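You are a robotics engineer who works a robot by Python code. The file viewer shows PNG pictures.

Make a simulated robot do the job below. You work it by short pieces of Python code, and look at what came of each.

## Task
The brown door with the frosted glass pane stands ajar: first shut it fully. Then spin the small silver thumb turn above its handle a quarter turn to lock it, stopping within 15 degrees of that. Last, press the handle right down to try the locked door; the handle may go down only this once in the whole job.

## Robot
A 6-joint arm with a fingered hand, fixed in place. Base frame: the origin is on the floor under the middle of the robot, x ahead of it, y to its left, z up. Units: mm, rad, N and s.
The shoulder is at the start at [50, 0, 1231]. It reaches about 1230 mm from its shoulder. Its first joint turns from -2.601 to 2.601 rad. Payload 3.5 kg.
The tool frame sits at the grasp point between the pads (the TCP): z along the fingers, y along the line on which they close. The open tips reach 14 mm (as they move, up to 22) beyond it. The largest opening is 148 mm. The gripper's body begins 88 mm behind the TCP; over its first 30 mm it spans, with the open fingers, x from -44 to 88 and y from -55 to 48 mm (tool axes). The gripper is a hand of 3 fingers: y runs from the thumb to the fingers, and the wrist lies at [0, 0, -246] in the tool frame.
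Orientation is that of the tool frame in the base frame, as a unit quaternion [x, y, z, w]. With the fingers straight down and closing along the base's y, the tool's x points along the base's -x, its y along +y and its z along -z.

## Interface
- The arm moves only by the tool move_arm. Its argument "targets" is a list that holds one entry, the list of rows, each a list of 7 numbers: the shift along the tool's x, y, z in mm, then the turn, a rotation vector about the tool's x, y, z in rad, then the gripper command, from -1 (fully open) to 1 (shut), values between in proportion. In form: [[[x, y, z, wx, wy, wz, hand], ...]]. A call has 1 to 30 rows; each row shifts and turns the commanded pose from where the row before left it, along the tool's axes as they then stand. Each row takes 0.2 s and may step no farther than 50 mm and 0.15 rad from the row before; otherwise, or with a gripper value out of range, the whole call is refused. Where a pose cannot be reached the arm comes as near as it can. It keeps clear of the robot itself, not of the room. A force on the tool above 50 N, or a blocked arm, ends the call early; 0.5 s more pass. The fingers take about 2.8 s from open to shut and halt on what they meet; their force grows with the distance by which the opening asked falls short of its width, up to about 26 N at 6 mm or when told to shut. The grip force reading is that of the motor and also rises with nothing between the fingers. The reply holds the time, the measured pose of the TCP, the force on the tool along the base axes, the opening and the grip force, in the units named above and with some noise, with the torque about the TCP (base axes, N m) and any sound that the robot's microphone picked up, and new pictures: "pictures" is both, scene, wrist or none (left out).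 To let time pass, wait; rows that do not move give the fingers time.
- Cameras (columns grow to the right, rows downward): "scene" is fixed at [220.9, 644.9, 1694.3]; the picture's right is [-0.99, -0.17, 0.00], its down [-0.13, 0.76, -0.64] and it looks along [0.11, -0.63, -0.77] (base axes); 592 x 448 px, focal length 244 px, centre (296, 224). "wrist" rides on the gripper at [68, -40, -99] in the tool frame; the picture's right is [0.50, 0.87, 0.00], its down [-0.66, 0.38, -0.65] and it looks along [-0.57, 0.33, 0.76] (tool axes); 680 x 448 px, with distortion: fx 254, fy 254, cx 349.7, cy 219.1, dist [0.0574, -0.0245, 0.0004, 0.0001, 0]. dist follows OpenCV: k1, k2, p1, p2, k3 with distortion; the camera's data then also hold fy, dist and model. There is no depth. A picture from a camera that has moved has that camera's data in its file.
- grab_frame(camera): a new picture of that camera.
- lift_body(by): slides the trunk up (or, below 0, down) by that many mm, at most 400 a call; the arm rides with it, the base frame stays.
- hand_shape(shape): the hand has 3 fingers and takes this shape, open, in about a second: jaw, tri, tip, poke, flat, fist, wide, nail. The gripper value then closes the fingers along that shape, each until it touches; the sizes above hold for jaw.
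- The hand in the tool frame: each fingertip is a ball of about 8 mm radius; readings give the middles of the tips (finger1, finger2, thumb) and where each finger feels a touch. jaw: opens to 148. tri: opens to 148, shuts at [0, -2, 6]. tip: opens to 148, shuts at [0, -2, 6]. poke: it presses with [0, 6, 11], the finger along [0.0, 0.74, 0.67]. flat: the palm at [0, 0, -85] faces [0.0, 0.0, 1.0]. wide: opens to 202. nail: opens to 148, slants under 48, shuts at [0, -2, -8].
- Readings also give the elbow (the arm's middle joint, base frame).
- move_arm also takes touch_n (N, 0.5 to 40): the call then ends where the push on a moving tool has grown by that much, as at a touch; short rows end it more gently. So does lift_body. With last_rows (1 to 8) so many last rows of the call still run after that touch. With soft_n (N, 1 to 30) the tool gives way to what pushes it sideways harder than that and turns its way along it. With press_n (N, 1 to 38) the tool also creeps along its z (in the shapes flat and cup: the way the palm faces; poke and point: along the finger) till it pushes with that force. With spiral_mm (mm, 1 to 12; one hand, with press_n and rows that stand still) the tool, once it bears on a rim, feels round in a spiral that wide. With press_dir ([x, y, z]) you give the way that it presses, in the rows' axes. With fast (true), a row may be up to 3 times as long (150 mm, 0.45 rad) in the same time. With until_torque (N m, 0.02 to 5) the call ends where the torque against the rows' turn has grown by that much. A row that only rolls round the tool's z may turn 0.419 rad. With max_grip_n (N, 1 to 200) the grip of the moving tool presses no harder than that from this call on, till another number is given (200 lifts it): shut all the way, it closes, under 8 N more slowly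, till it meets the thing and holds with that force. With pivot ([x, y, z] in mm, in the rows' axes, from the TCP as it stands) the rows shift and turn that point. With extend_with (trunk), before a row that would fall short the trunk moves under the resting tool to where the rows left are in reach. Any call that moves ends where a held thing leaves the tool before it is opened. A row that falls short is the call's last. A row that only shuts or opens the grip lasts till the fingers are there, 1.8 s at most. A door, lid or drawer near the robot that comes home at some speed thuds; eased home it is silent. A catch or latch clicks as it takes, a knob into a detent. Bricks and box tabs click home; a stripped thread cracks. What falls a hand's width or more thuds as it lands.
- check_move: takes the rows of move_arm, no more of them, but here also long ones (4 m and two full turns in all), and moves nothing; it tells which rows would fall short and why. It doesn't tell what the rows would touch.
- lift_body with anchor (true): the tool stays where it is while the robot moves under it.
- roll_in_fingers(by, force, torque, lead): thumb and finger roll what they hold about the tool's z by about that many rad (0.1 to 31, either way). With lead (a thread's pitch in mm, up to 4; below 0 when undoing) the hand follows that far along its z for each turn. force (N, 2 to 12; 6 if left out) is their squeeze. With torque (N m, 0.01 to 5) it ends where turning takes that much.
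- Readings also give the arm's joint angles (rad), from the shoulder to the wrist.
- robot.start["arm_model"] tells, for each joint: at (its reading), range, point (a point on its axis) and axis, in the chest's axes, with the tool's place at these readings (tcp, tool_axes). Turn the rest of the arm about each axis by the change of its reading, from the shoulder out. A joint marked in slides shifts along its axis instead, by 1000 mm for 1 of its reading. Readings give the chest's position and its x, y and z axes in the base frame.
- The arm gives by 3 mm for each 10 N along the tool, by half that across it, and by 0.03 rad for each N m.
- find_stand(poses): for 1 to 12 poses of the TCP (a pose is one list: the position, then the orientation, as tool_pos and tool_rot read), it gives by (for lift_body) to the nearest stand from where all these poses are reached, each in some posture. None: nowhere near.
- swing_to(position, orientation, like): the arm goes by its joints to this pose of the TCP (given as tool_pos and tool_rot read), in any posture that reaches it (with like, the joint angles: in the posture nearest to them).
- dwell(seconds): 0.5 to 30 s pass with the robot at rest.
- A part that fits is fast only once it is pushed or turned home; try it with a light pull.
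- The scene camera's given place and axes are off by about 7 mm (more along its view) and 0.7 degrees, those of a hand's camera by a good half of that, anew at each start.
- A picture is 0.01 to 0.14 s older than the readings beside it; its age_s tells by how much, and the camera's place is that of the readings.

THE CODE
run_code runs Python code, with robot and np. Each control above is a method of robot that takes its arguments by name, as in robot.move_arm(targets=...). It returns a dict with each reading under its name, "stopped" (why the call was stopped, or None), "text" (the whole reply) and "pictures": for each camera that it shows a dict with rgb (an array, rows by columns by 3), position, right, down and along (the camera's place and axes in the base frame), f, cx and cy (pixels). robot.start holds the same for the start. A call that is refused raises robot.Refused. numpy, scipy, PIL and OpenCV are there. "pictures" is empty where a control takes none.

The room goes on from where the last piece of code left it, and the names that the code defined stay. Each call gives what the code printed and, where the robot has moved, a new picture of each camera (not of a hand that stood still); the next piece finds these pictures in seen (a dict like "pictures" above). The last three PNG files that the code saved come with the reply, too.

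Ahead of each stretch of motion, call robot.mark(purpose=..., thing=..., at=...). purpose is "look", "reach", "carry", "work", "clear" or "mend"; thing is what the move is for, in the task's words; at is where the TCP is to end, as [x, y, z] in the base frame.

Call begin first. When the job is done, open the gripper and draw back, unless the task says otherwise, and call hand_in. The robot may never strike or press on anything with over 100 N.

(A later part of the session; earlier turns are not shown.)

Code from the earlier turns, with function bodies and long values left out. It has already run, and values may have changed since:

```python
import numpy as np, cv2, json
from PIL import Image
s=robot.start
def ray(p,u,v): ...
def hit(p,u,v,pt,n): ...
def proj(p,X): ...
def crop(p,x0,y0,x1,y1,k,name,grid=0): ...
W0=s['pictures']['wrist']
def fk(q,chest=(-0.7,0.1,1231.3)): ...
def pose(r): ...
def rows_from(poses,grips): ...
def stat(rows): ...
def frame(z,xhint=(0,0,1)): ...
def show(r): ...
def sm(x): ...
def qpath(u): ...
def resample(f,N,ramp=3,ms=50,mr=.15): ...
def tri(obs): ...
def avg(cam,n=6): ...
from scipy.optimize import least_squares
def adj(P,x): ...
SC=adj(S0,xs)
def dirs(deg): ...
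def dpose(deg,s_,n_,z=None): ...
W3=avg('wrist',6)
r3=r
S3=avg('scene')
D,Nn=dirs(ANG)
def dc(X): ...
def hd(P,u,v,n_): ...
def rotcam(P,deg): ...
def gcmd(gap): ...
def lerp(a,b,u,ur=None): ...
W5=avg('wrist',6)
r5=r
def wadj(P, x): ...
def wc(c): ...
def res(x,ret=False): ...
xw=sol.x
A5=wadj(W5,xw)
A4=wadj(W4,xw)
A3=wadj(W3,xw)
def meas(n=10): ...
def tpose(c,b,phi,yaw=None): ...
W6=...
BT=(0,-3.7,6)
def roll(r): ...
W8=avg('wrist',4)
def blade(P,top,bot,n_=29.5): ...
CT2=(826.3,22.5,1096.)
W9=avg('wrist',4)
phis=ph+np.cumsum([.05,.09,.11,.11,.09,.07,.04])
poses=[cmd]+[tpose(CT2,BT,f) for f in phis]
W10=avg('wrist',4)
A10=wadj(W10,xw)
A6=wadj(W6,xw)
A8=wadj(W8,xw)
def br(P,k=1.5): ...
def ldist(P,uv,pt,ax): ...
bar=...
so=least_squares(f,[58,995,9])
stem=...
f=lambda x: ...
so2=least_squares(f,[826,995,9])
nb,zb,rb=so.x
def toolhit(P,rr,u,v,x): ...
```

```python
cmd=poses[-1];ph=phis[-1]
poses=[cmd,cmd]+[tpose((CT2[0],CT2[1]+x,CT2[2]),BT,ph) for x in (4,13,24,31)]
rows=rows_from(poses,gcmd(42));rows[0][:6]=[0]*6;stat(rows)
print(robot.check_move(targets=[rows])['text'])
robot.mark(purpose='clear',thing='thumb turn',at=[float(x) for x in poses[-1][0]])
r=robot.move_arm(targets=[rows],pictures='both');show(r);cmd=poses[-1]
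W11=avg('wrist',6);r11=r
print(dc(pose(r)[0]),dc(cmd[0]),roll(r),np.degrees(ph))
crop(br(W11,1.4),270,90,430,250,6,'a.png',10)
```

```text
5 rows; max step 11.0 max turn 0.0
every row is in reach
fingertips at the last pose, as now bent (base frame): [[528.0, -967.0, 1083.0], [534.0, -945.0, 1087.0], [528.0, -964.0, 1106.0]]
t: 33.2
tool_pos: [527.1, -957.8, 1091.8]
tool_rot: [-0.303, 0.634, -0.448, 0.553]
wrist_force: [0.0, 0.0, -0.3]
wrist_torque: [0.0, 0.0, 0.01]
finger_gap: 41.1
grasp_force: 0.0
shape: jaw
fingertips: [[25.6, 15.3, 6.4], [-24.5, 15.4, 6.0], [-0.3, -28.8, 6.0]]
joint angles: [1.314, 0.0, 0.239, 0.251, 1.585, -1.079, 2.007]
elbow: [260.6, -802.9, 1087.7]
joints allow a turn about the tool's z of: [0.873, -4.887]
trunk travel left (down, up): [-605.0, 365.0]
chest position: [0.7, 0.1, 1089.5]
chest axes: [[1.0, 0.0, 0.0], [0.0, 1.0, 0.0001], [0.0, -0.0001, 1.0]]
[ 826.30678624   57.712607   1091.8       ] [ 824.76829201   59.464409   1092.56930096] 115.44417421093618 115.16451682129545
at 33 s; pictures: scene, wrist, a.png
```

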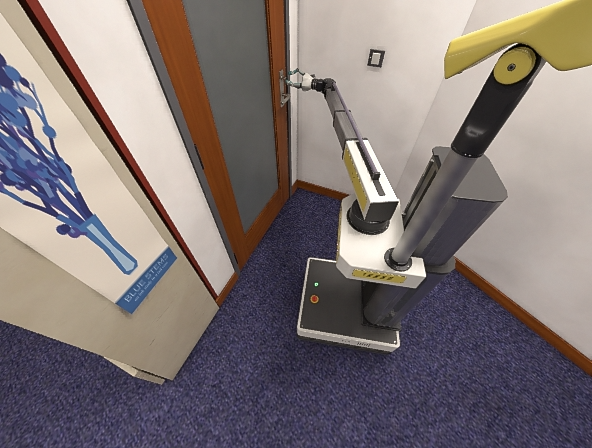

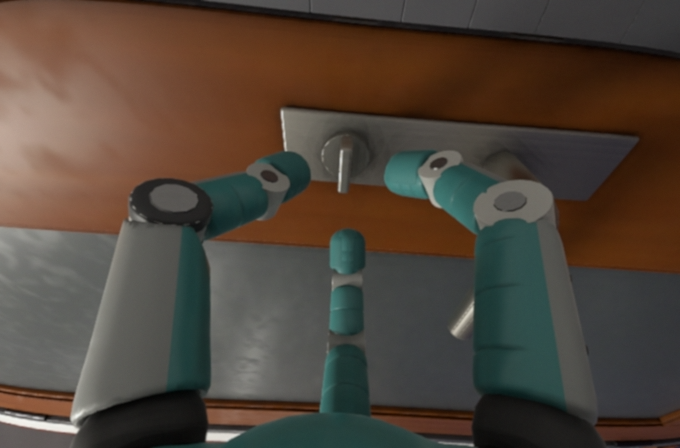

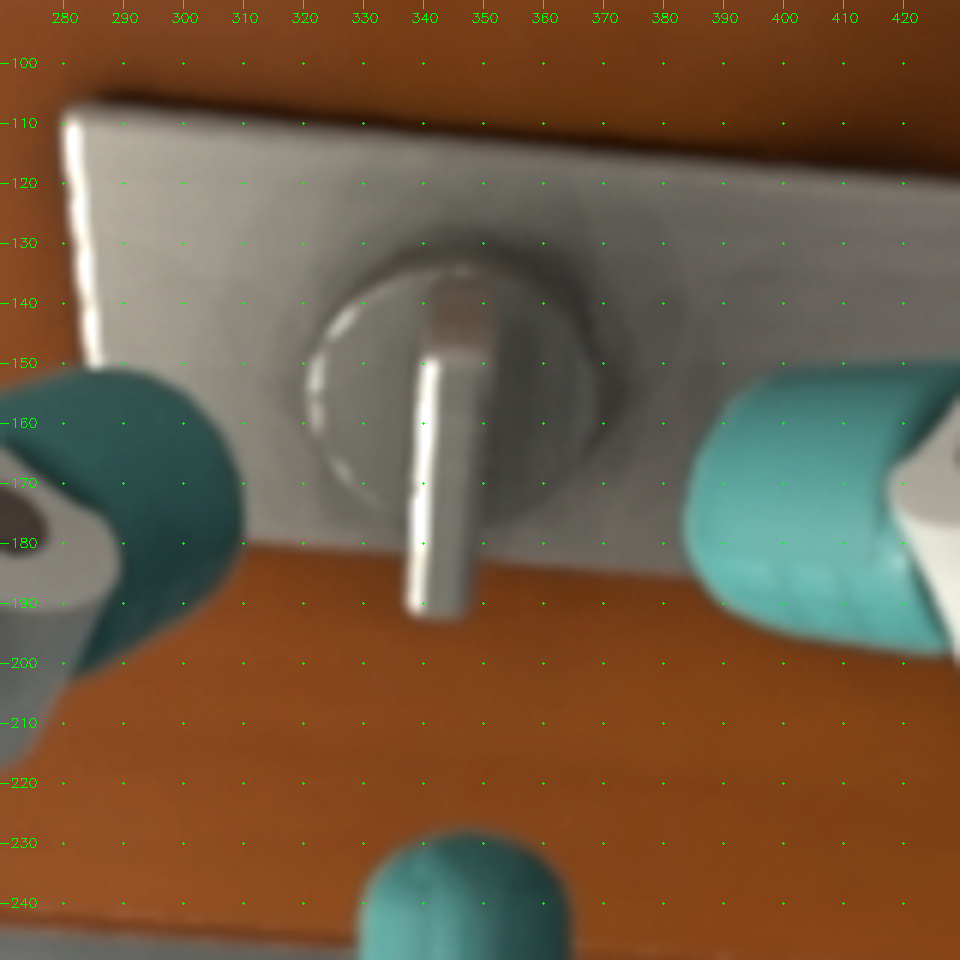

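```python
print(blade(W11,(346,148.5),(342.5,192)),blade(W11,(341.5,151),(338.5,190)))
A11=wadj(W11,xw);print('lever tip',hd(A11,456,334,57),hd(A11,470,314,57))
SP=np.array([826.5,57.3,993.5]);RC=90
F2=np.array([-.866,.5,0]);BL=45*F2+np.array([0,0,-16.5])
def lpose(th,lift=0):
    c=(SP[0]-RC*np.cos(th),SP[1],SP[2]-RC*np.sin(th)+lift)
    p,R=tpose(c,BL,np.radians(30)-th);tau=np.arcsin(-R[2,2])
    return tpose(c,BL,np.radians(30)-np.arctan(np.tan(th)*np.cos(tau)))
def handpts(gap=0):
    out={}
    k=gap/48
    for nm,d in (('f1',np.array([.866,.5,0])),('f2',F2),('th',np.array([0,-1.,0]))):
        ch=[(38,-88),(41+19*k,-41-3*k),(17+25*k,-13),(7+25*k,6)]
        out[nm]=np.concatenate([np.linspace(a[0]*d+[0,0,a[1]],b[0]*d+[0,0,b[1]],12) for a,b in zip(ch,ch[1:])])
    return out
def clear(ps,th=0,gap=0):
    p,R=ps;o={}
    for nm,Q in handpts(gap).items():
        C=np.array([dc(p+R@q) for q in Q]);u=np.array([-np.cos(th),0,-np.sin(th)]);t=np.clip((C-SP)@u,0,117)
        dl=np.linalg.norm(C-SP-t[:,None]*u,axis=1);i=dl.argmin()
        dt=np.linalg.norm(np.maximum(np.abs(C-[826.5,15,1096])-[15,15,15],0),axis=1).min()-9
        o[nm]=(round(dl.min()-19),int(i),round(t[i]),'door',round(C[:,1].min()-8),'turn',round(dt))
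    return o
for th in (0,15,30,45,55):
    ps=lpose(np.radians(th));print(th,dc(ps[0]).round(),'tilt',np.degrees(np.arcsin(-ps[1][2,2])).round(1),clear(ps,np.radians(th)))
hover=lpose(0,14)
c_a=dc(cmd[0]);c_b=dc(hover[0])
def hp_(u):
    c=c_a+(c_b-c_a)*np.array([u,u**2.5,u**2]);c[1]+=8*np.sin(np.pi*u)
    return tpose(c,(0,0,0),ph+(np.radians(30)-ph)*min(1,u*1.1))
poses=resample(hp_,13,ramp=2.5);poses[0]=cmd
for i,q in enumerate(poses): print(dc(q[0]).round(),clear(q,0,max(0,42-8*i)))
rows=rows_from(poses,np.minimum(gcmd(42)+np.arange(1,14)*.1,.97));stat(rows)
arc=[lpose(np.radians(t)) for t in range(0,56,5)]
print(robot.check_move(targets=[rows+rows_from([poses[-1]]+arc,.97)])['text'])
```

```text
(np.float64(90.8), array([ 844.4,   29.5, 1094.8]), array([ 815.8,   29.5, 1095.2]), array([ 830.1,   29.5, 1095. ])) (np.float64(91.2), array([ 842.7,   29.5, 1097.1]), array([ 817.1,   29.5, 1097.7]), array([ 829.9,   29.5, 1097.4]))
lever tip [699.11572386  57.         993.0101695 ] [731.46540317  57.         993.45450829]
0 [ 736.   31. 1034.] tilt 13.1 {'f1': (34, 30, 80, 'door', 16, 'turn', 47), 'f2': (0, 17, 90, 'door', 19, 'turn', 85), 'th': (34, 30, 100, 'door', 16, 'turn', 84)}
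15 [ 728.   27. 1006.] tilt 19.9 {'f1': (34, 30, 81, 'door', 12, 'turn', 60), 'f2': (0, 17, 89, 'door', 16, 'turn', 108), 'th': (33, 30, 101, 'door', 13, 'turn', 108)}
30 [728.  24. 977.] tilt 27.3 {'f1': (34, 30, 84, 'door', 8, 'turn', 74), 'f2': (0, 17, 87, 'door', 14, 'turn', 127), 'th': (33, 31, 103, 'door', 11, 'turn', 131)}
45 [734.  24. 949.] tilt 34.7 {'f1': (34, 31, 88, 'door', 7, 'turn', 84), 'f2': (-1, 16, 84, 'door', 14, 'turn', 136), 'th': (32, 32, 105, 'door', 12, 'turn', 149)}
55 [742.  25. 933.] tilt 39.5 {'f1': (34, 33, 93, 'door', 8, 'turn', 88), 'f2': (-1, 16, 82, 'door', 16, 'turn', 135), 'th': (32, 33, 106, 'door', 14, 'turn', 153)}
[ 825.   59. 1093.] {'f1': (52, 20, 0, 'door', 45, 'turn', 17), 'f2': (77, 30, 35, 'door', 46, 'turn', 19), 'th': (107, 35, 0, 'door', 46, 'turn', 16)}
[ 822.   60. 1093.] {'f1': (55, 19, 0, 'door', 46, 'turn', 16), 'f2': (76, 29, 34, 'door', 46, 'turn', 19), 'th': (103, 35, 0, 'door', 47, 'turn', 16)}
[ 816.   62. 1092.] {'f1': (59, 19, 0, 'door', 48, 'turn', 17), 'f2': (74, 27, 37, 'door', 48, 'turn', 21), 'th': (99, 35, 5, 'door', 48, 'turn', 17)}
[ 809.   63. 1091.] {'f1': (63, 19, 0, 'door', 49, 'turn', 18), 'f2': (71, 21, 46, 'door', 49, 'turn', 24), 'th': (95, 35, 15, 'door', 50, 'turn', 19)}
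[ 801.   64. 1090.] {'f1': (67, 19, 0, 'door', 50, 'turn', 19), 'f2': (68, 19, 51, 'door', 51, 'turn', 26), 'th': (89, 35, 25, 'door', 50, 'turn', 21)}
[ 794.   65. 1087.] {'f1': (70, 20, 10, 'door', 51, 'turn', 21), 'f2': (65, 17, 57, 'door', 51, 'turn', 28), 'th': (83, 35, 33, 'door', 51, 'turn', 25)}
[ 787.   64. 1085.] {'f1': (70, 29, 28, 'door', 50, 'turn', 24), 'f2': (60, 16, 62, 'door', 50, 'turn', 32), 'th': (79, 35, 41, 'door', 50, 'turn', 30)}
[ 780.   63. 1081.] {'f1': (68, 33, 38, 'door', 49, 'turn', 28), 'f2': (54, 15, 68, 'door', 49, 'turn', 36), 'th': (75, 35, 50, 'door', 48, 'turn', 35)}
[ 772.   60. 1077.] {'f1': (65, 35, 47, 'door', 46, 'turn', 31), 'f2': (48, 15, 71, 'door', 47, 'turn', 41), 'th': (71, 35, 58, 'door', 46, 'turn', 40)}
[ 765.   57. 1073.] {'f1': (61, 35, 54, 'door', 43, 'turn', 36), 'f2': (42, 15, 74, 'door', 43, 'turn', 46), 'th': (66, 35, 66, 'door', 42, 'turn', 46)}
[ 758.   52. 1068.] {'f1': (58, 35, 62, 'door', 38, 'turn', 41), 'f2': (35, 15, 77, 'door', 39, 'turn', 52), 'th': (61, 35, 74, 'door', 38, 'turn', 52)}
[ 751.   47. 1062.] {'f1': (54, 35, 69, 'door', 33, 'turn', 45), 'f2': (28, 15, 80, 'door', 34, 'turn', 59), 'th': (55, 35, 81, 'door', 33, 'turn', 60)}
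[ 745.   42. 1057.] {'f1': (51, 35, 75, 'door', 28, 'turn', 46), 'f2': (22, 15, 82, 'door', 29, 'turn', 65), 'th': (51, 35, 87, 'door', 28, 'turn', 67)}
[ 736.   34. 1049.] {'f1': (46, 33, 83, 'door', 19, 'turn', 48), 'f2': (12, 15, 90, 'door', 21, 'turn', 76), 'th': (46, 33, 98, 'door', 19, 'turn', 77)}
13 rows; max step 14.6 max turn 0.135
every row is in reach
fingertips at the last pose, as now bent (base frame): [[600.0, -897.0, 951.0], [567.0, -904.0, 914.0], [585.0, -858.0, 922.0]]
at 33 s; pictures: scene, wrist
```

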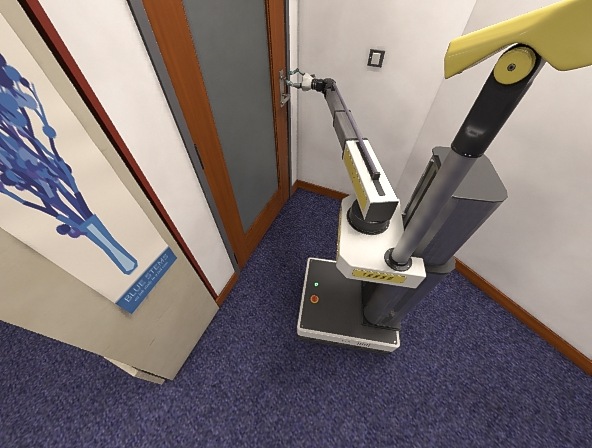

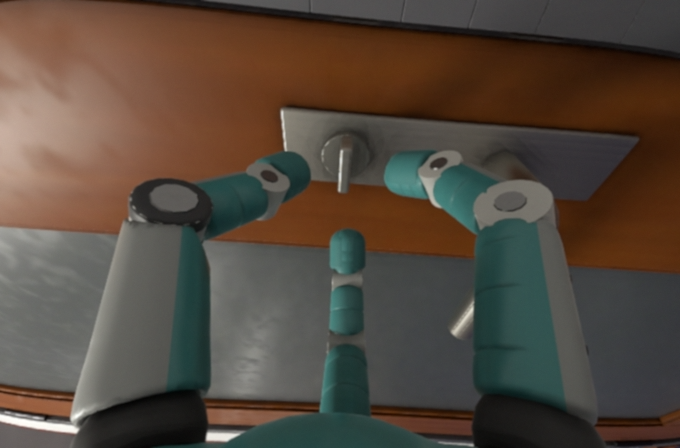

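```python
def lpose(th,lift=0):
    k=th/np.radians(45);b=(43-3*k)*F2+np.array([0,0,-14+3.5*k])
    c=(SP[0]-RC*np.cos(th),SP[1],SP[2]-RC*np.sin(th)+lift)
    p,R=tpose(c,b,np.radians(30)-th);tau=np.arcsin(-R[2,2])
    return tpose(c,b,np.radians(30)-np.arctan(np.tan(th)*np.cos(tau)))
for th in (0,15,30,45,55):
    ps=lpose(np.radians(th));print(th,dc(ps[0]).round(),'tilt',np.degrees(np.arcsin(-ps[1][2,2])).round(1),clear(ps,np.radians(th)))
hover=lpose(0,13);c_b=dc(hover[0])
def hp_(u):
    c=c_a+(c_b-c_a)*np.array([u,u**2.5,u**2]);c[1]+=4*np.sin(np.pi*u)
    return tpose(c,(0,0,0),ph+(np.radians(30)-ph)*u)
poses=resample(hp_,13,ramp=2.5);poses[0]=cmd
rows=rows_from(poses,np.minimum(gcmd(42)+np.arange(1,14)*.1,1));stat(rows)
ck=robot.check_move(targets=[rows])['text'];print(ck)
if 'every row' in ck:
    robot.mark(purpose='reach',thing='door handle',at=[float(x) for x in poses[-1][0]])
    r=robot.move_arm(targets=[rows],max_grip_n=200,pictures='both');show(r);cmd=poses[-1]
    W12=avg('wrist',6);r12=r;print(dc(pose(r)[0]),dc(cmd[0]),roll(r))
    A12=wadj(W12,xw);im=br(W12,1.3).copy()
    for sv in range(710,830,10):
        u,v=proj(A12,wc((sv,SP[1],SP[2])))[0];cv2.circle(im,(int(round(u)),int(round(v))),1,(255,0,0),-1)
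    crop(im,180,100,680,448,2,'a.png',20)
```

```text
0 [ 736.   34. 1032.] tilt 13.4 {'f1': (31, 31, 81, 'door', 19, 'turn', 49), 'f2': (0, 18, 90, 'door', 21, 'turn', 85), 'th': (31, 31, 99, 'door', 19, 'turn', 85)}
15 [ 729.   31. 1004.] tilt 20.3 {'f1': (30, 31, 82, 'door', 16, 'turn', 61), 'f2': (0, 18, 89, 'door', 20, 'turn', 109), 'th': (30, 32, 100, 'door', 17, 'turn', 109)}
30 [730.  30. 975.] tilt 27.5 {'f1': (29, 32, 85, 'door', 14, 'turn', 75), 'f2': (0, 18, 87, 'door', 20, 'turn', 127), 'th': (28, 33, 101, 'door', 17, 'turn', 131)}
45 [737.  31. 949.] tilt 34.6 {'f1': (28, 34, 90, 'door', 15, 'turn', 85), 'f2': (-1, 19, 85, 'door', 21, 'turn', 138), 'th': (26, 34, 102, 'door', 19, 'turn', 147)}
55 [746.  33. 934.] tilt 39.0 {'f1': (27, 35, 93, 'door', 16, 'turn', 88), 'f2': (-1, 19, 83, 'door', 24, 'turn', 137), 'th': (25, 35, 103, 'door', 22, 'turn', 154)}
13 rows; max step 11.4 max turn 0.132
every row is in reach
fingertips at the last pose, as now bent (base frame): [[572.0, -904.0, 1059.0], [571.0, -878.0, 1016.0], [584.0, -855.0, 1059.0]]
t: 36.3
tool_pos: [569.1, -878.2, 1045.2]
tool_rot: [0.711, -0.285, 0.636, -0.092]
wrist_force: [0.5, -0.3, 1.1]
wrist_torque: [-0.02, -0.03, 0.0]
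finger_gap: 0.1
grasp_force: 26.0
shape: jaw
fingertips: [[5.5, 3.4, 5.3], [-4.6, 4.1, 6.2], [-0.8, -4.9, 6.4]]
joint angles: [1.237, 0.0, 0.209, 0.22, 1.363, -1.012, 0.637]
elbow: [304.6, -725.5, 1088.3]
joints allow a turn about the tool's z of: [2.269, -3.491]
trunk travel left (down, up): [-605.0, 365.0]
chest position: [0.7, 0.1, 1089.5]
chest axes: [[1.0, 0.0, 0.0], [0.0, 1.0, 0.0001], [0.0, -0.0001, 1.0]]
[ 738.91052682   36.21716939 1045.2       ] [ 736.35098851   36.0342578  1046.40820277] 30.07405423802312
at 36 s; pictures: scene, wrist, a.png
```

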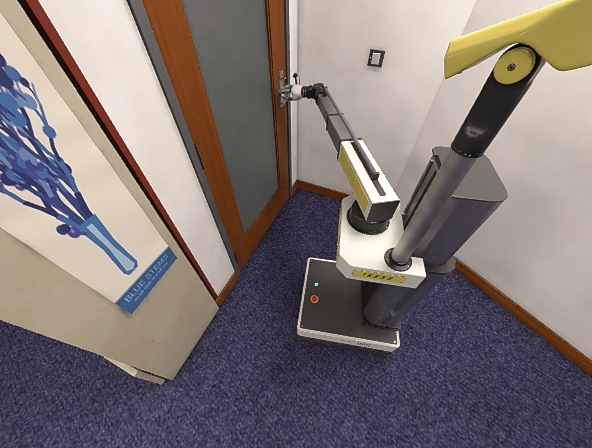

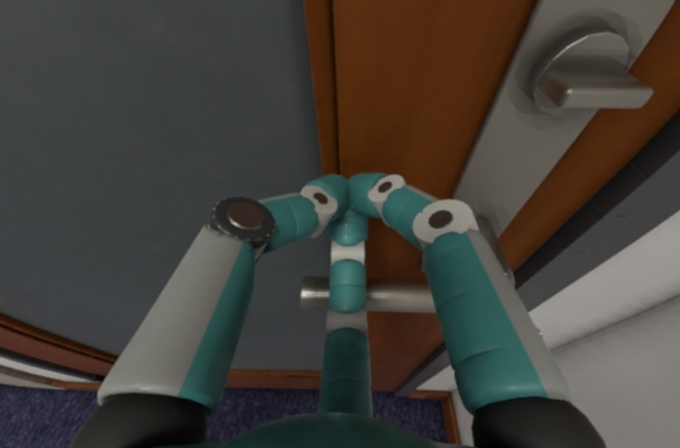

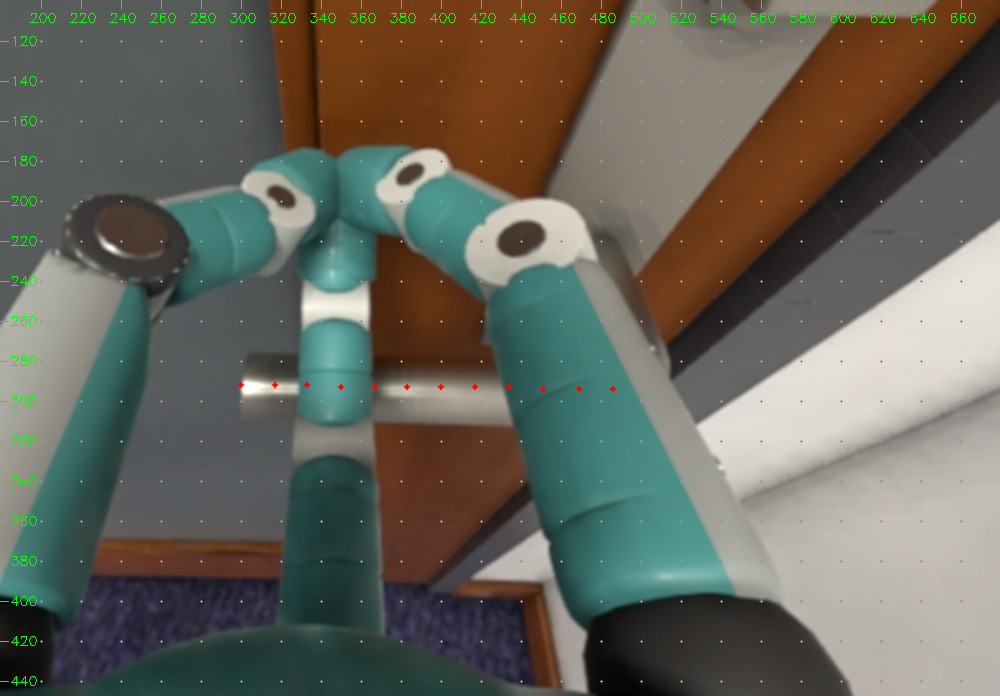

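```python
ths=[0,2.5,5,8,11,14,17,20]
poses=[cmd,lpose(0,9),lpose(0,4)]+[lpose(np.radians(t)) for t in ths]
rows=rows_from(poses,1);stat(rows)
robot.mark(purpose='work',thing='door handle',at=[float(x) for x in poses[-1][0]])
r=robot.move_arm(targets=[rows],touch_n=35,pictures='both');show(r);cmd=poses[-1]
def fd(r): F=np.array(r['wrist_force']);return np.array([F@D,F@Nn,F[2]]).round(1)
W13=avg('wrist',6);r13=r;print(dc(pose(r)[0]),dc(cmd[0]),roll(r),'F(s,n,z)',fd(r))
def overlay(P,angs,name):
    A=wadj(P,xw);k=3;im=np.array(Image.fromarray(br(P,1.3)[150:400,240:560]).resize((320*k,250*k),Image.BICUBIC))
    for a,col in zip(angs,[(255,0,0),(0,255,0),(0,128,255),(255,255,0)]):
        for rr in range(0,120,9):
            u,v=proj(A,wc(SP+rr*np.array([-np.cos(np.radians(a)),0,-np.sin(np.radians(a))])))[0];cv2.circle(im,(int((u-240+.5)*k),int((v-150+.5)*k)),2,col,-1)
    Image.fromarray(im).save(name)
overlay(W13,[10,15,20],'a.png')
```

```text
10 rows; max step 5.8 max turn 0.055
t: 38.9
tool_pos: [576.2, -871.1, 994.8]
tool_rot: [0.813, -0.181, 0.553, 0.011]
wrist_force: [0.4, 0.4, 9.9]
wrist_torque: [-0.05, 0.27, -0.03]
finger_gap: 0.1
grasp_force: 26.0
shape: jaw
fingertips: [[5.8, 3.1, 5.9], [-3.9, 2.9, 6.0], [-0.8, -4.9, 6.4]]
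touch: [-, [-29.8, 19.9, -14.3], -]
joint angles: [1.211, 0.0, 0.211, 0.222, 1.098, -1.025, 0.461]
elbow: [323.8, -722.6, 1091.2]
joints allow a turn about the tool's z of: [2.443, -3.316]
trunk travel left (down, up): [-605.0, 365.0]
chest position: [-0.3, 0.7, 1089.1]
chest axes: [[1.0, 0.0, 0.0005], [0.0, 1.0, -0.0008], [-0.0005, 0.0008, 1.0]]
[730.3037817   31.04571519 994.8       ] [728.48410176  30.68341883 994.36826068] 11.411643016408913 F(s,n,z) [-0.5 -0.3  9.9]
at 39 s; pictures: scene, wrist, a.png
```

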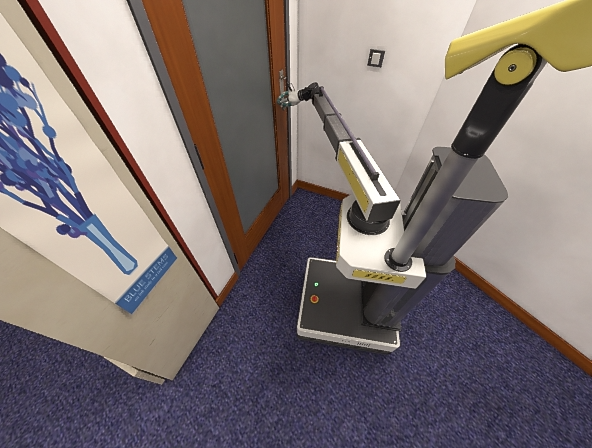

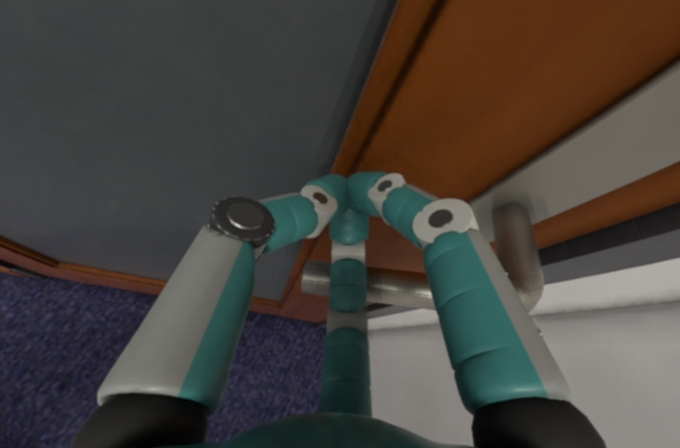

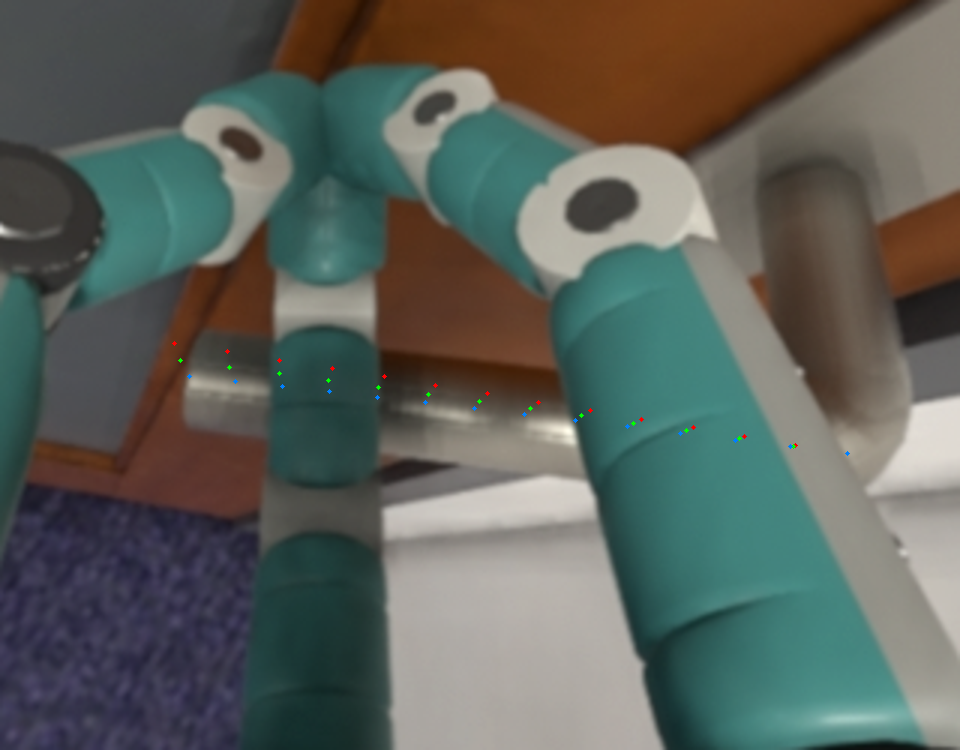

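```python
ths=20+np.cumsum([1.5,2,2,2,2]+[1.5]*20)
poses=[cmd]+[lpose(np.radians(t)) for t in ths]
rows=rows_from(poses,1);stat(rows)
print(robot.check_move(targets=[rows])['text'])
robot.mark(purpose='work',thing='door handle',at=[float(x) for x in lpose(np.radians(42))[0]])
r=robot.move_arm(targets=[rows],touch_n=15,pictures='both');show(r)
W14=avg('wrist',6);r14=r;print(dc(pose(r)[0]),roll(r),'F(s,n,z)',fd(r))
tt=np.arange(15,61,.25);thn=tt[np.argmin([np.linalg.norm(lpose(np.radians(t))[0]-pose(r)[0]) for t in tt])];print('hand at',thn)
overlay(W14,[thn-5,thn,thn+5],'a.png')
```

```text
25 rows; max step 3.8 max turn 0.035
every row is in reach
fingertips at the last pose, as now bent (base frame): [[577.0, -894.0, 929.0], [570.0, -896.0, 922.0], [573.0, -887.0, 923.0]]
t: 42.4
tool_pos: [576.3, -868.6, 954.2]
tool_rot: [0.881, -0.057, 0.462, 0.087]
wrist_force: [-0.2, 10.2, 14.6]
wrist_torque: [-0.12, 0.43, -0.25]
finger_gap: 0.1
grasp_force: 26.0
shape: jaw
fingertips: [[7.1, 1.2, 6.1], [-2.7, 2.7, 6.5], [0.2, -5.7, 6.0]]
touch: [-, [-27.1, 17.8, -14.1], -]
joint angles: [1.189, 0.0, 0.216, 0.227, 0.876, -1.059, 0.269]
elbow: [341.8, -727.0, 1088.5]
joints allow a turn about the tool's z of: [2.618, -3.142]
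trunk travel left (down, up): [-605.0, 365.0]
chest position: [0.4, 1.2, 1089.7]
chest axes: [[1.0, 0.0, 0.0007], [0.0, 1.0, -0.0019], [-0.0007, 0.0019, 1.0]]
heard: thud
stopped in row 15: the force on the tool changed by as much as was asked; the commanded pose now lies on the row's line, as far along as the tool got
[727.8538502   31.55349036 954.2       ] -6.962743627832149 F(s,n,z) [-9.8  2.7 14.6]
hand at 40.75
at 42 s; pictures: scene, wrist, a.png
```

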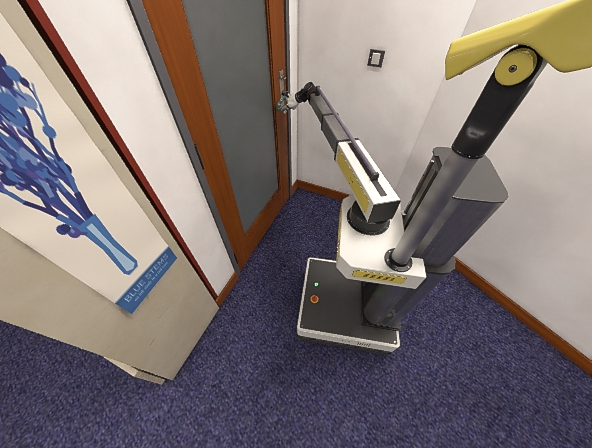

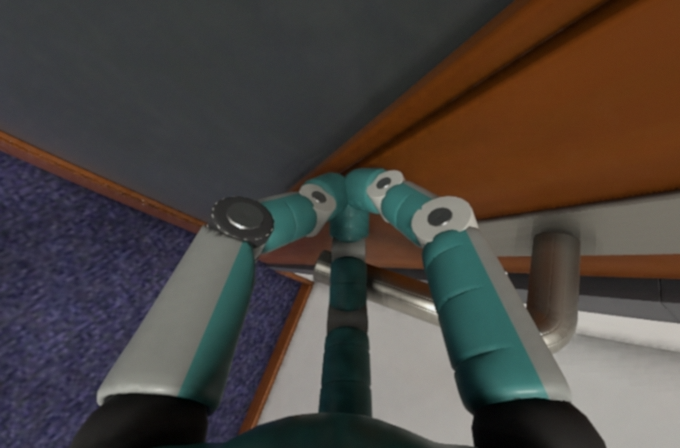

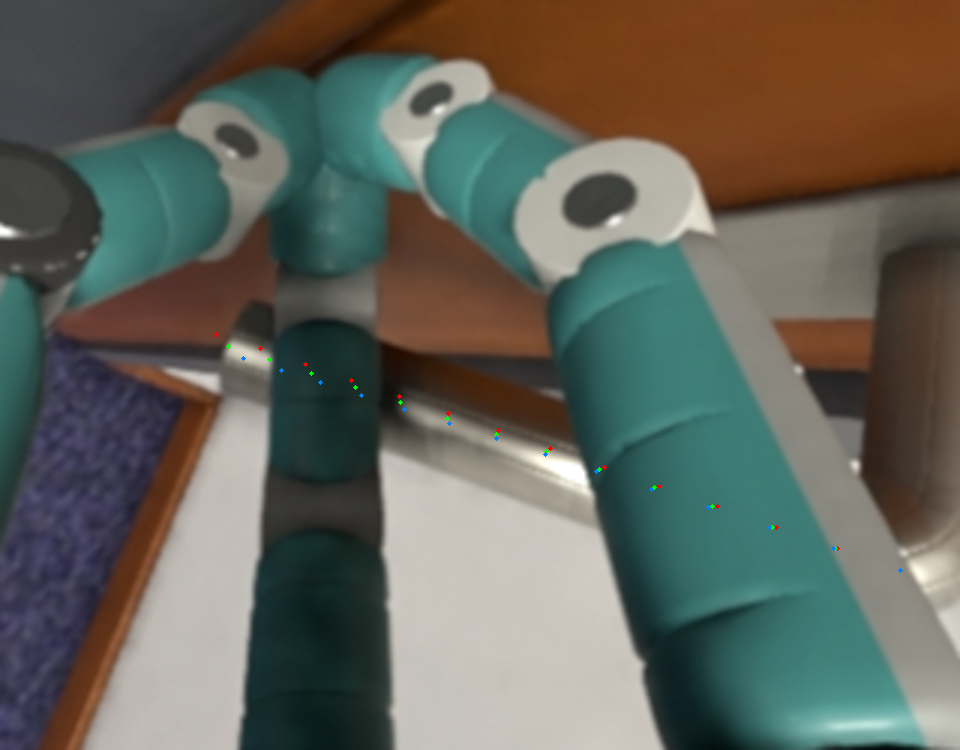

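```python
poses=[lpose(np.radians(t)) for t in (41.5,42.2,42.9)]
rows=rows_from(poses,1)+[[0,0,0,0,0,0,1]]*2;stat(rows)
robot.mark(purpose='work',thing='door handle',at=[float(x) for x in pose(r14)[0]])
r=robot.move_arm(targets=[rows],pictures='both');show(r)
W15=avg('wrist',6);r15=r;print(dc(pose(r)[0]),roll(r),'F(s,n,z)',fd(r))
a=np.concatenate([br(W14,1.3)[190:370,280:620],br(W15,1.3)[190:370,280:620]],0)
Image.fromarray(a).resize((340*3,360*3),Image.BICUBIC).save('a.png')
S15=avg('scene');crop(S15,260,55,330,125,12,'b.png',10)
print([proj(SC,wc(SP+117*np.array([-np.cos(t),0,-np.sin(t)]))).round(1) for t in np.radians([0,20,40])])
```

```text
4 rows; max step 1.3 max turn 0.011
t: 43.4
tool_pos: [574.9, -867.4, 952.6]
tool_rot: [0.884, -0.051, 0.456, 0.093]
wrist_force: [2.1, 9.9, 22.8]
mean force: [1.43, 10.56, 20.21]
wrist_torque: [-0.17, 0.66, -0.27]
finger_gap: 0.1
grasp_force: 26.2
shape: jaw
fingertips: [[7.1, 1.2, 6.1], [-1.1, 2.7, 6.6], [0.2, -5.7, 6.0]]
touch: [-, [-26.6, 17.4, -14.5], -]
joint angles: [1.187, 0.0, 0.216, 0.227, 0.86, -1.058, 0.26]
elbow: [343.2, -726.4, 1090.5]
joints allow a turn about the tool's z of: [2.618, -3.142]
trunk travel left (down, up): [-605.0, 365.0]
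chest position: [-0.4, 2.9, 1089.6]
chest axes: [[1.0, 0.0003, 0.001], [-0.0003, 1.0, -0.0026], [-0.001, 0.0026, 1.0]]
[727.02818598  33.20221065 952.6       ] -8.225369599060736 F(s,n,z) [-10.1   0.4  22.8]
[array([[281.5, 102.9]]), array([[282.3, 108.9]]), array([[283.8, 112.9]])]
at 43 s; pictures: scene, wrist, a.png, b.png
```

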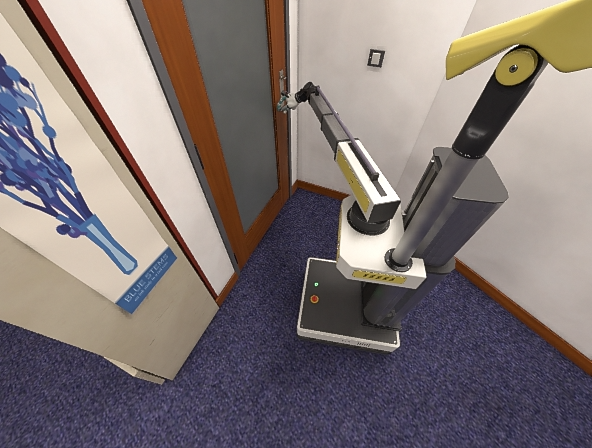

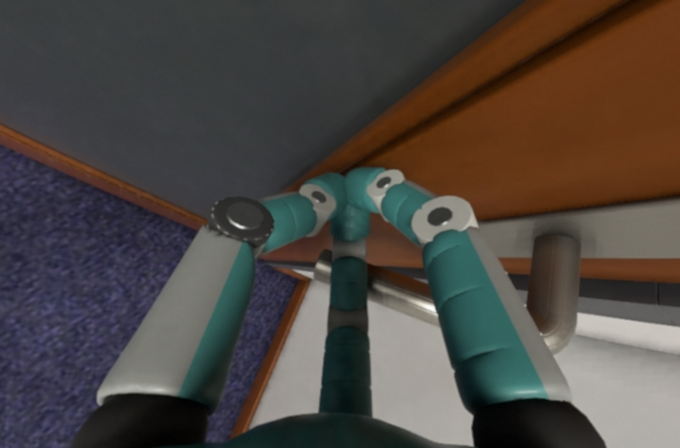

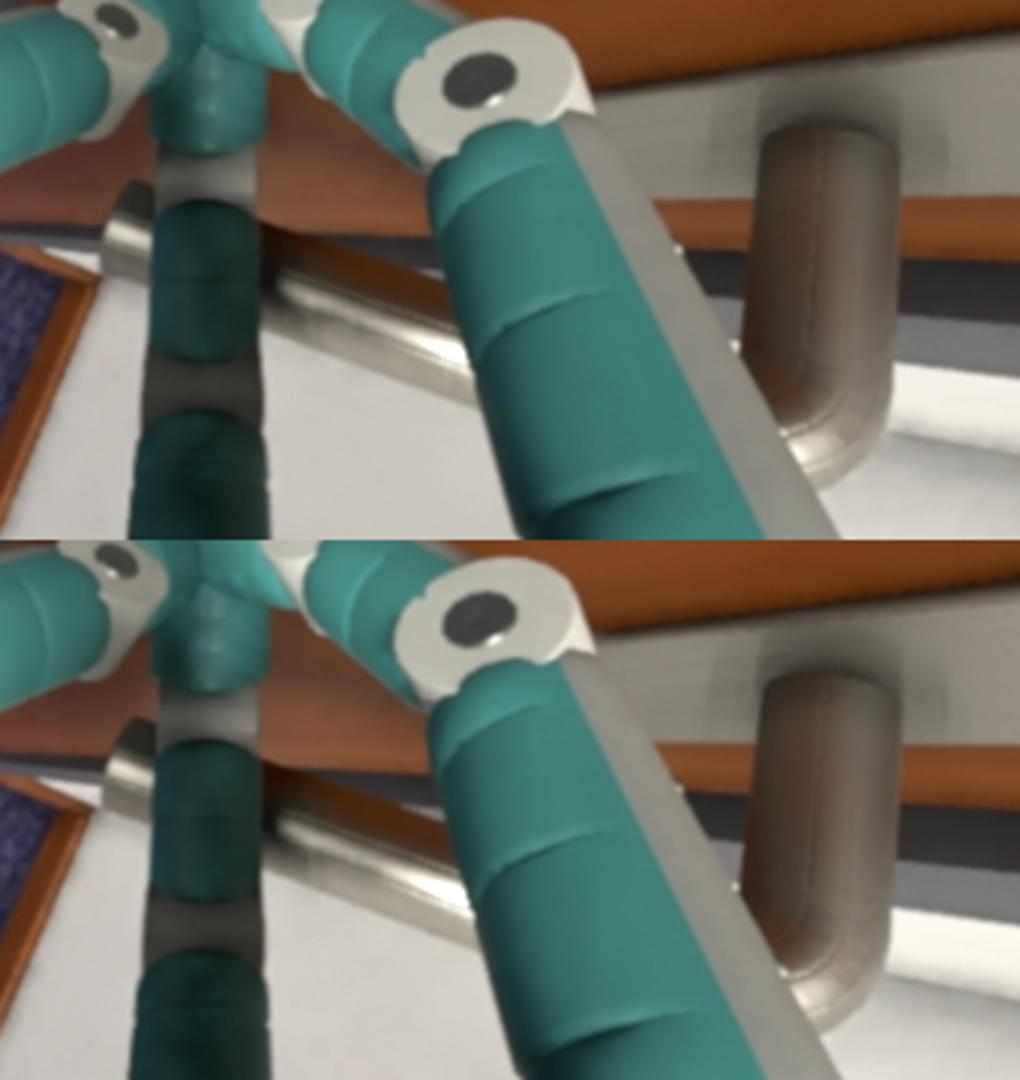

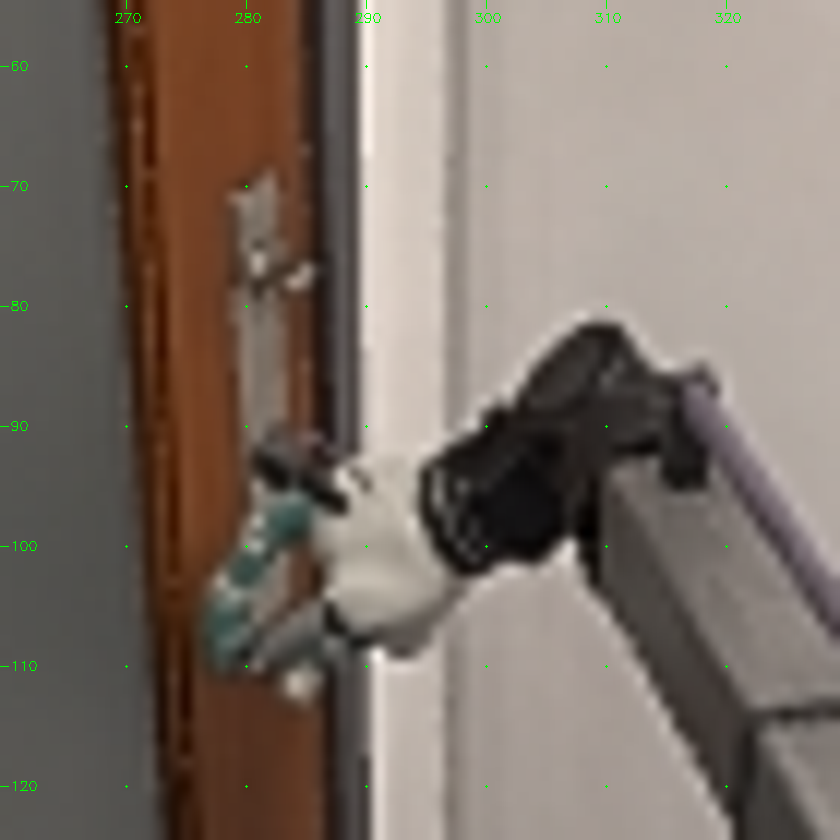

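```python
ths=[41,38,34,29.5,25,20.5,16,11.5,7.5,4,1]
poses=[lpose(np.radians(42.9))]+[lpose(np.radians(t)) for t in ths]+[lpose(0,4),lpose(0,13)]
c_a=dc(poses[-1][0]);c_b=np.array([770,175,1089.2])
back=[tpose(c_a+(c_b-c_a)*np.array([u,u,1-(1-u)**2.2]),(0,0,0),np.radians(30)) for u in (.07,.17,.29,.41,.53,.64,.74,.83,.9,.95,.985,1)]
g=[1]*(len(poses)-1)+[1,1,1,1]+[-1]*8
poses+=back
for q in back: print(dc(q[0]).round(),clear(q)['f2'])
rows=rows_from(poses,g);stat(rows)
ck=robot.check_move(targets=[rows])['text'];print(ck)
if 'every row' in ck:
    robot.mark(purpose='clear',thing='door handle',at=[float(x) for x in poses[-1][0]])
    r=robot.move_arm(targets=[rows],pictures='both');show(r);cmd=poses[-1]
    print(dc(pose(r)[0]))
```

```text
[ 739.   46. 1053.] (21, 17, 88, 'door', 33, 'turn', 73)
[ 742.   60. 1061.] (34, 19, 84, 'door', 47, 'turn', 70)
[ 746.   76. 1069.] (49, 21, 80, 'door', 63, 'turn', 71)
[ 750.   93. 1076.] (62, 33, 76, 'door', 79, 'turn', 76)
[ 754.  110. 1081.] (74, 35, 72, 'door', 96, 'turn', 85)
[ 758.  125. 1085.] (85, 35, 69, 'door', 111, 'turn', 95)
[ 761.  139. 1087.] (96, 35, 65, 'door', 125, 'turn', 106)
[ 764.  151. 1088.] (105, 35, 62, 'door', 137, 'turn', 116)
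[ 767.  161. 1089.] (113, 35, 60, 'door', 147, 'turn', 124)
[ 768.  168. 1089.] (118, 35, 58, 'door', 154, 'turn', 130)
[ 769.  173. 1089.] (122, 35, 57, 'door', 159, 'turn', 134)
[ 770.  175. 1089.] (124, 35, 57, 'door', 161, 'turn', 136)
25 rows; max step 19.0 max turn 0.081
every row is in reach
fingertips at the last pose, as now bent (base frame): [[434.0, -879.0, 1095.0], [434.0, -875.0, 1086.0], [436.0, -868.0, 1092.0]]
t: 48.7
tool_pos: [429.9, -871.2, 1089.0]
tool_rot: [0.658, -0.263, 0.699, -0.098]
wrist_force: [-0.2, 0.5, 0.2]
wrist_torque: [-0.02, 0.01, 0.0]
finger_gap: 148.1
grasp_force: 0.0
shape: jaw
fingertips: [[70.5, 40.6, 5.9], [-71.1, 41.1, 6.3], [0.5, -80.9, 5.5]]
joint angles: [1.4, 0.0, 0.188, 0.197, 1.567, -1.159, 0.522]
elbow: [172.8, -711.6, 1089.7]
joints allow a turn about the tool's z of: [2.443, -3.491]
trunk travel left (down, up): [-605.0, 365.0]
chest position: [-0.7, 0.3, 1089.8]
chest axes: [[1.0, 0.0, 0.0], [0.0, 1.0, 0.0001], [0.0, -0.0001, 1.0]]
[ 765.7939846   172.97578775 1089.        ]
at 49 s; pictures: scene, wrist
```

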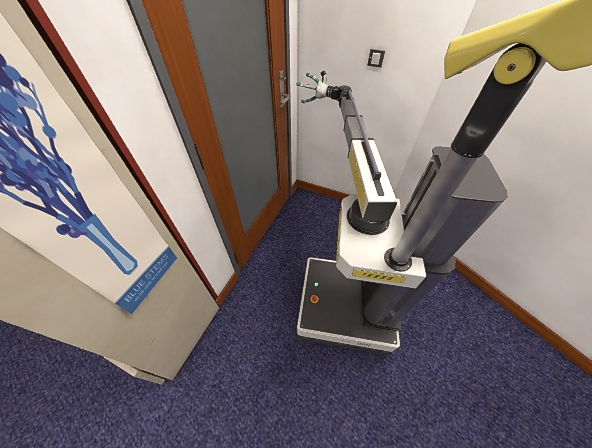

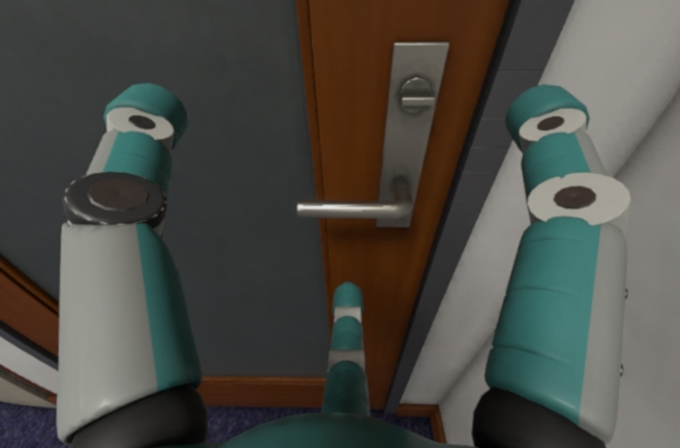

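```python
W16=avg('wrist',6);S16=avg('scene',6);A16=wadj(W16,xw)
print(blade(W16,(434,99),(402,99)))
print('plate corners',hd(A16,394,43,5.2).round(1),hd(A16,449,43,5.2).round(1),'lever',hd(A16,298,210,57.3).round(1),hd(A16,390,211,57.3).round(1))
crop(br(W16,1.3),280,20,520,250,4,'a.png',20)
a=np.concatenate([S3['rgb'][110:280,230:310],S16['rgb'][110:280,230:310]],1)
Image.fromarray(a).resize((160*6,170*6),Image.BICUBIC).save('b.png')
```

```text
(np.float64(90.7), array([ 841.8,   29.5, 1097.3]), array([ 813.5,   29.5, 1097.6]), array([ 827.6,   29.5, 1097.5]))
plate corners [ 805.     5.2 1135.4] [ 852.1    5.2 1134.8] lever [710.3  57.3 993.3] [810.5  57.3 991.8]
at 49 s; pictures: a.png, b.png
```

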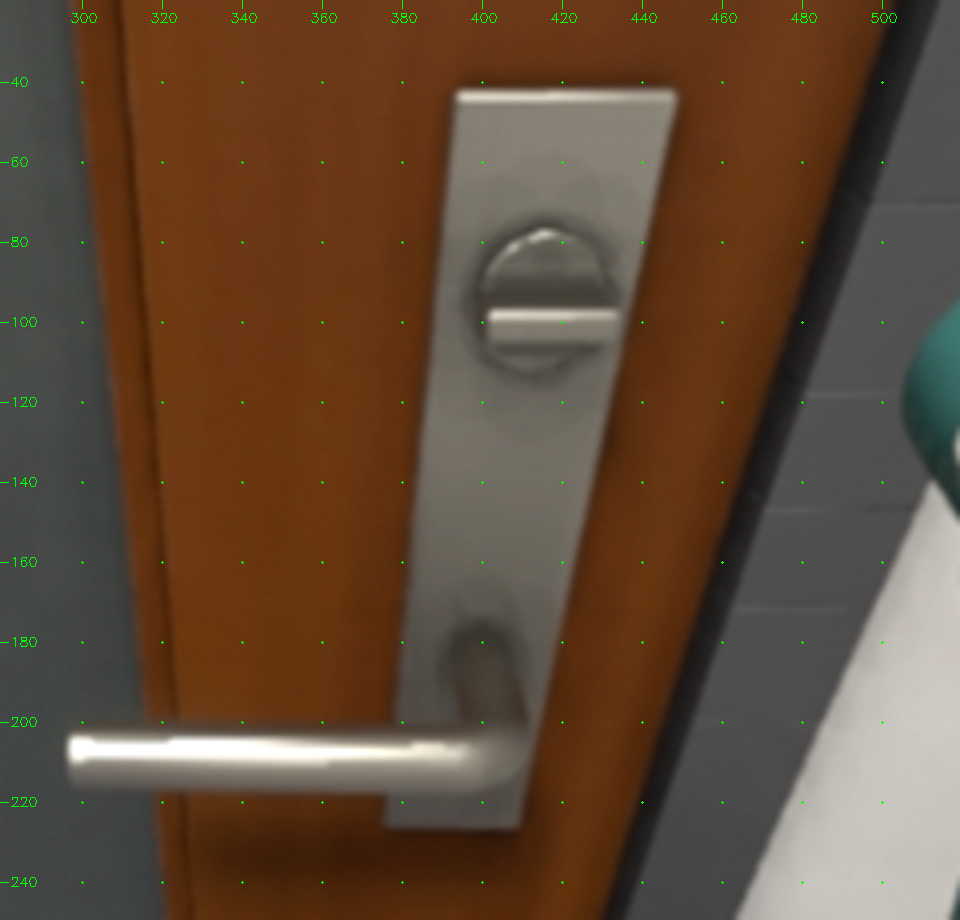

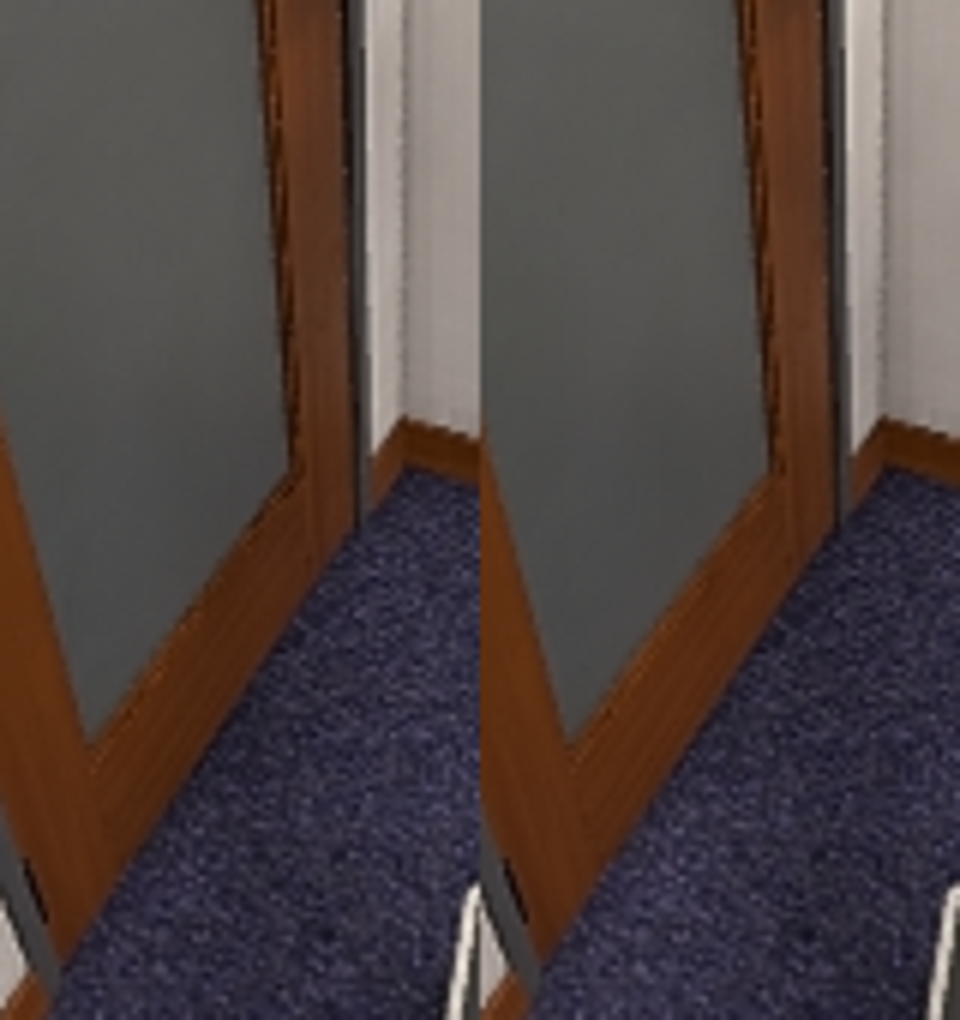

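Request:
hand_in()

```text
Handed in.
```

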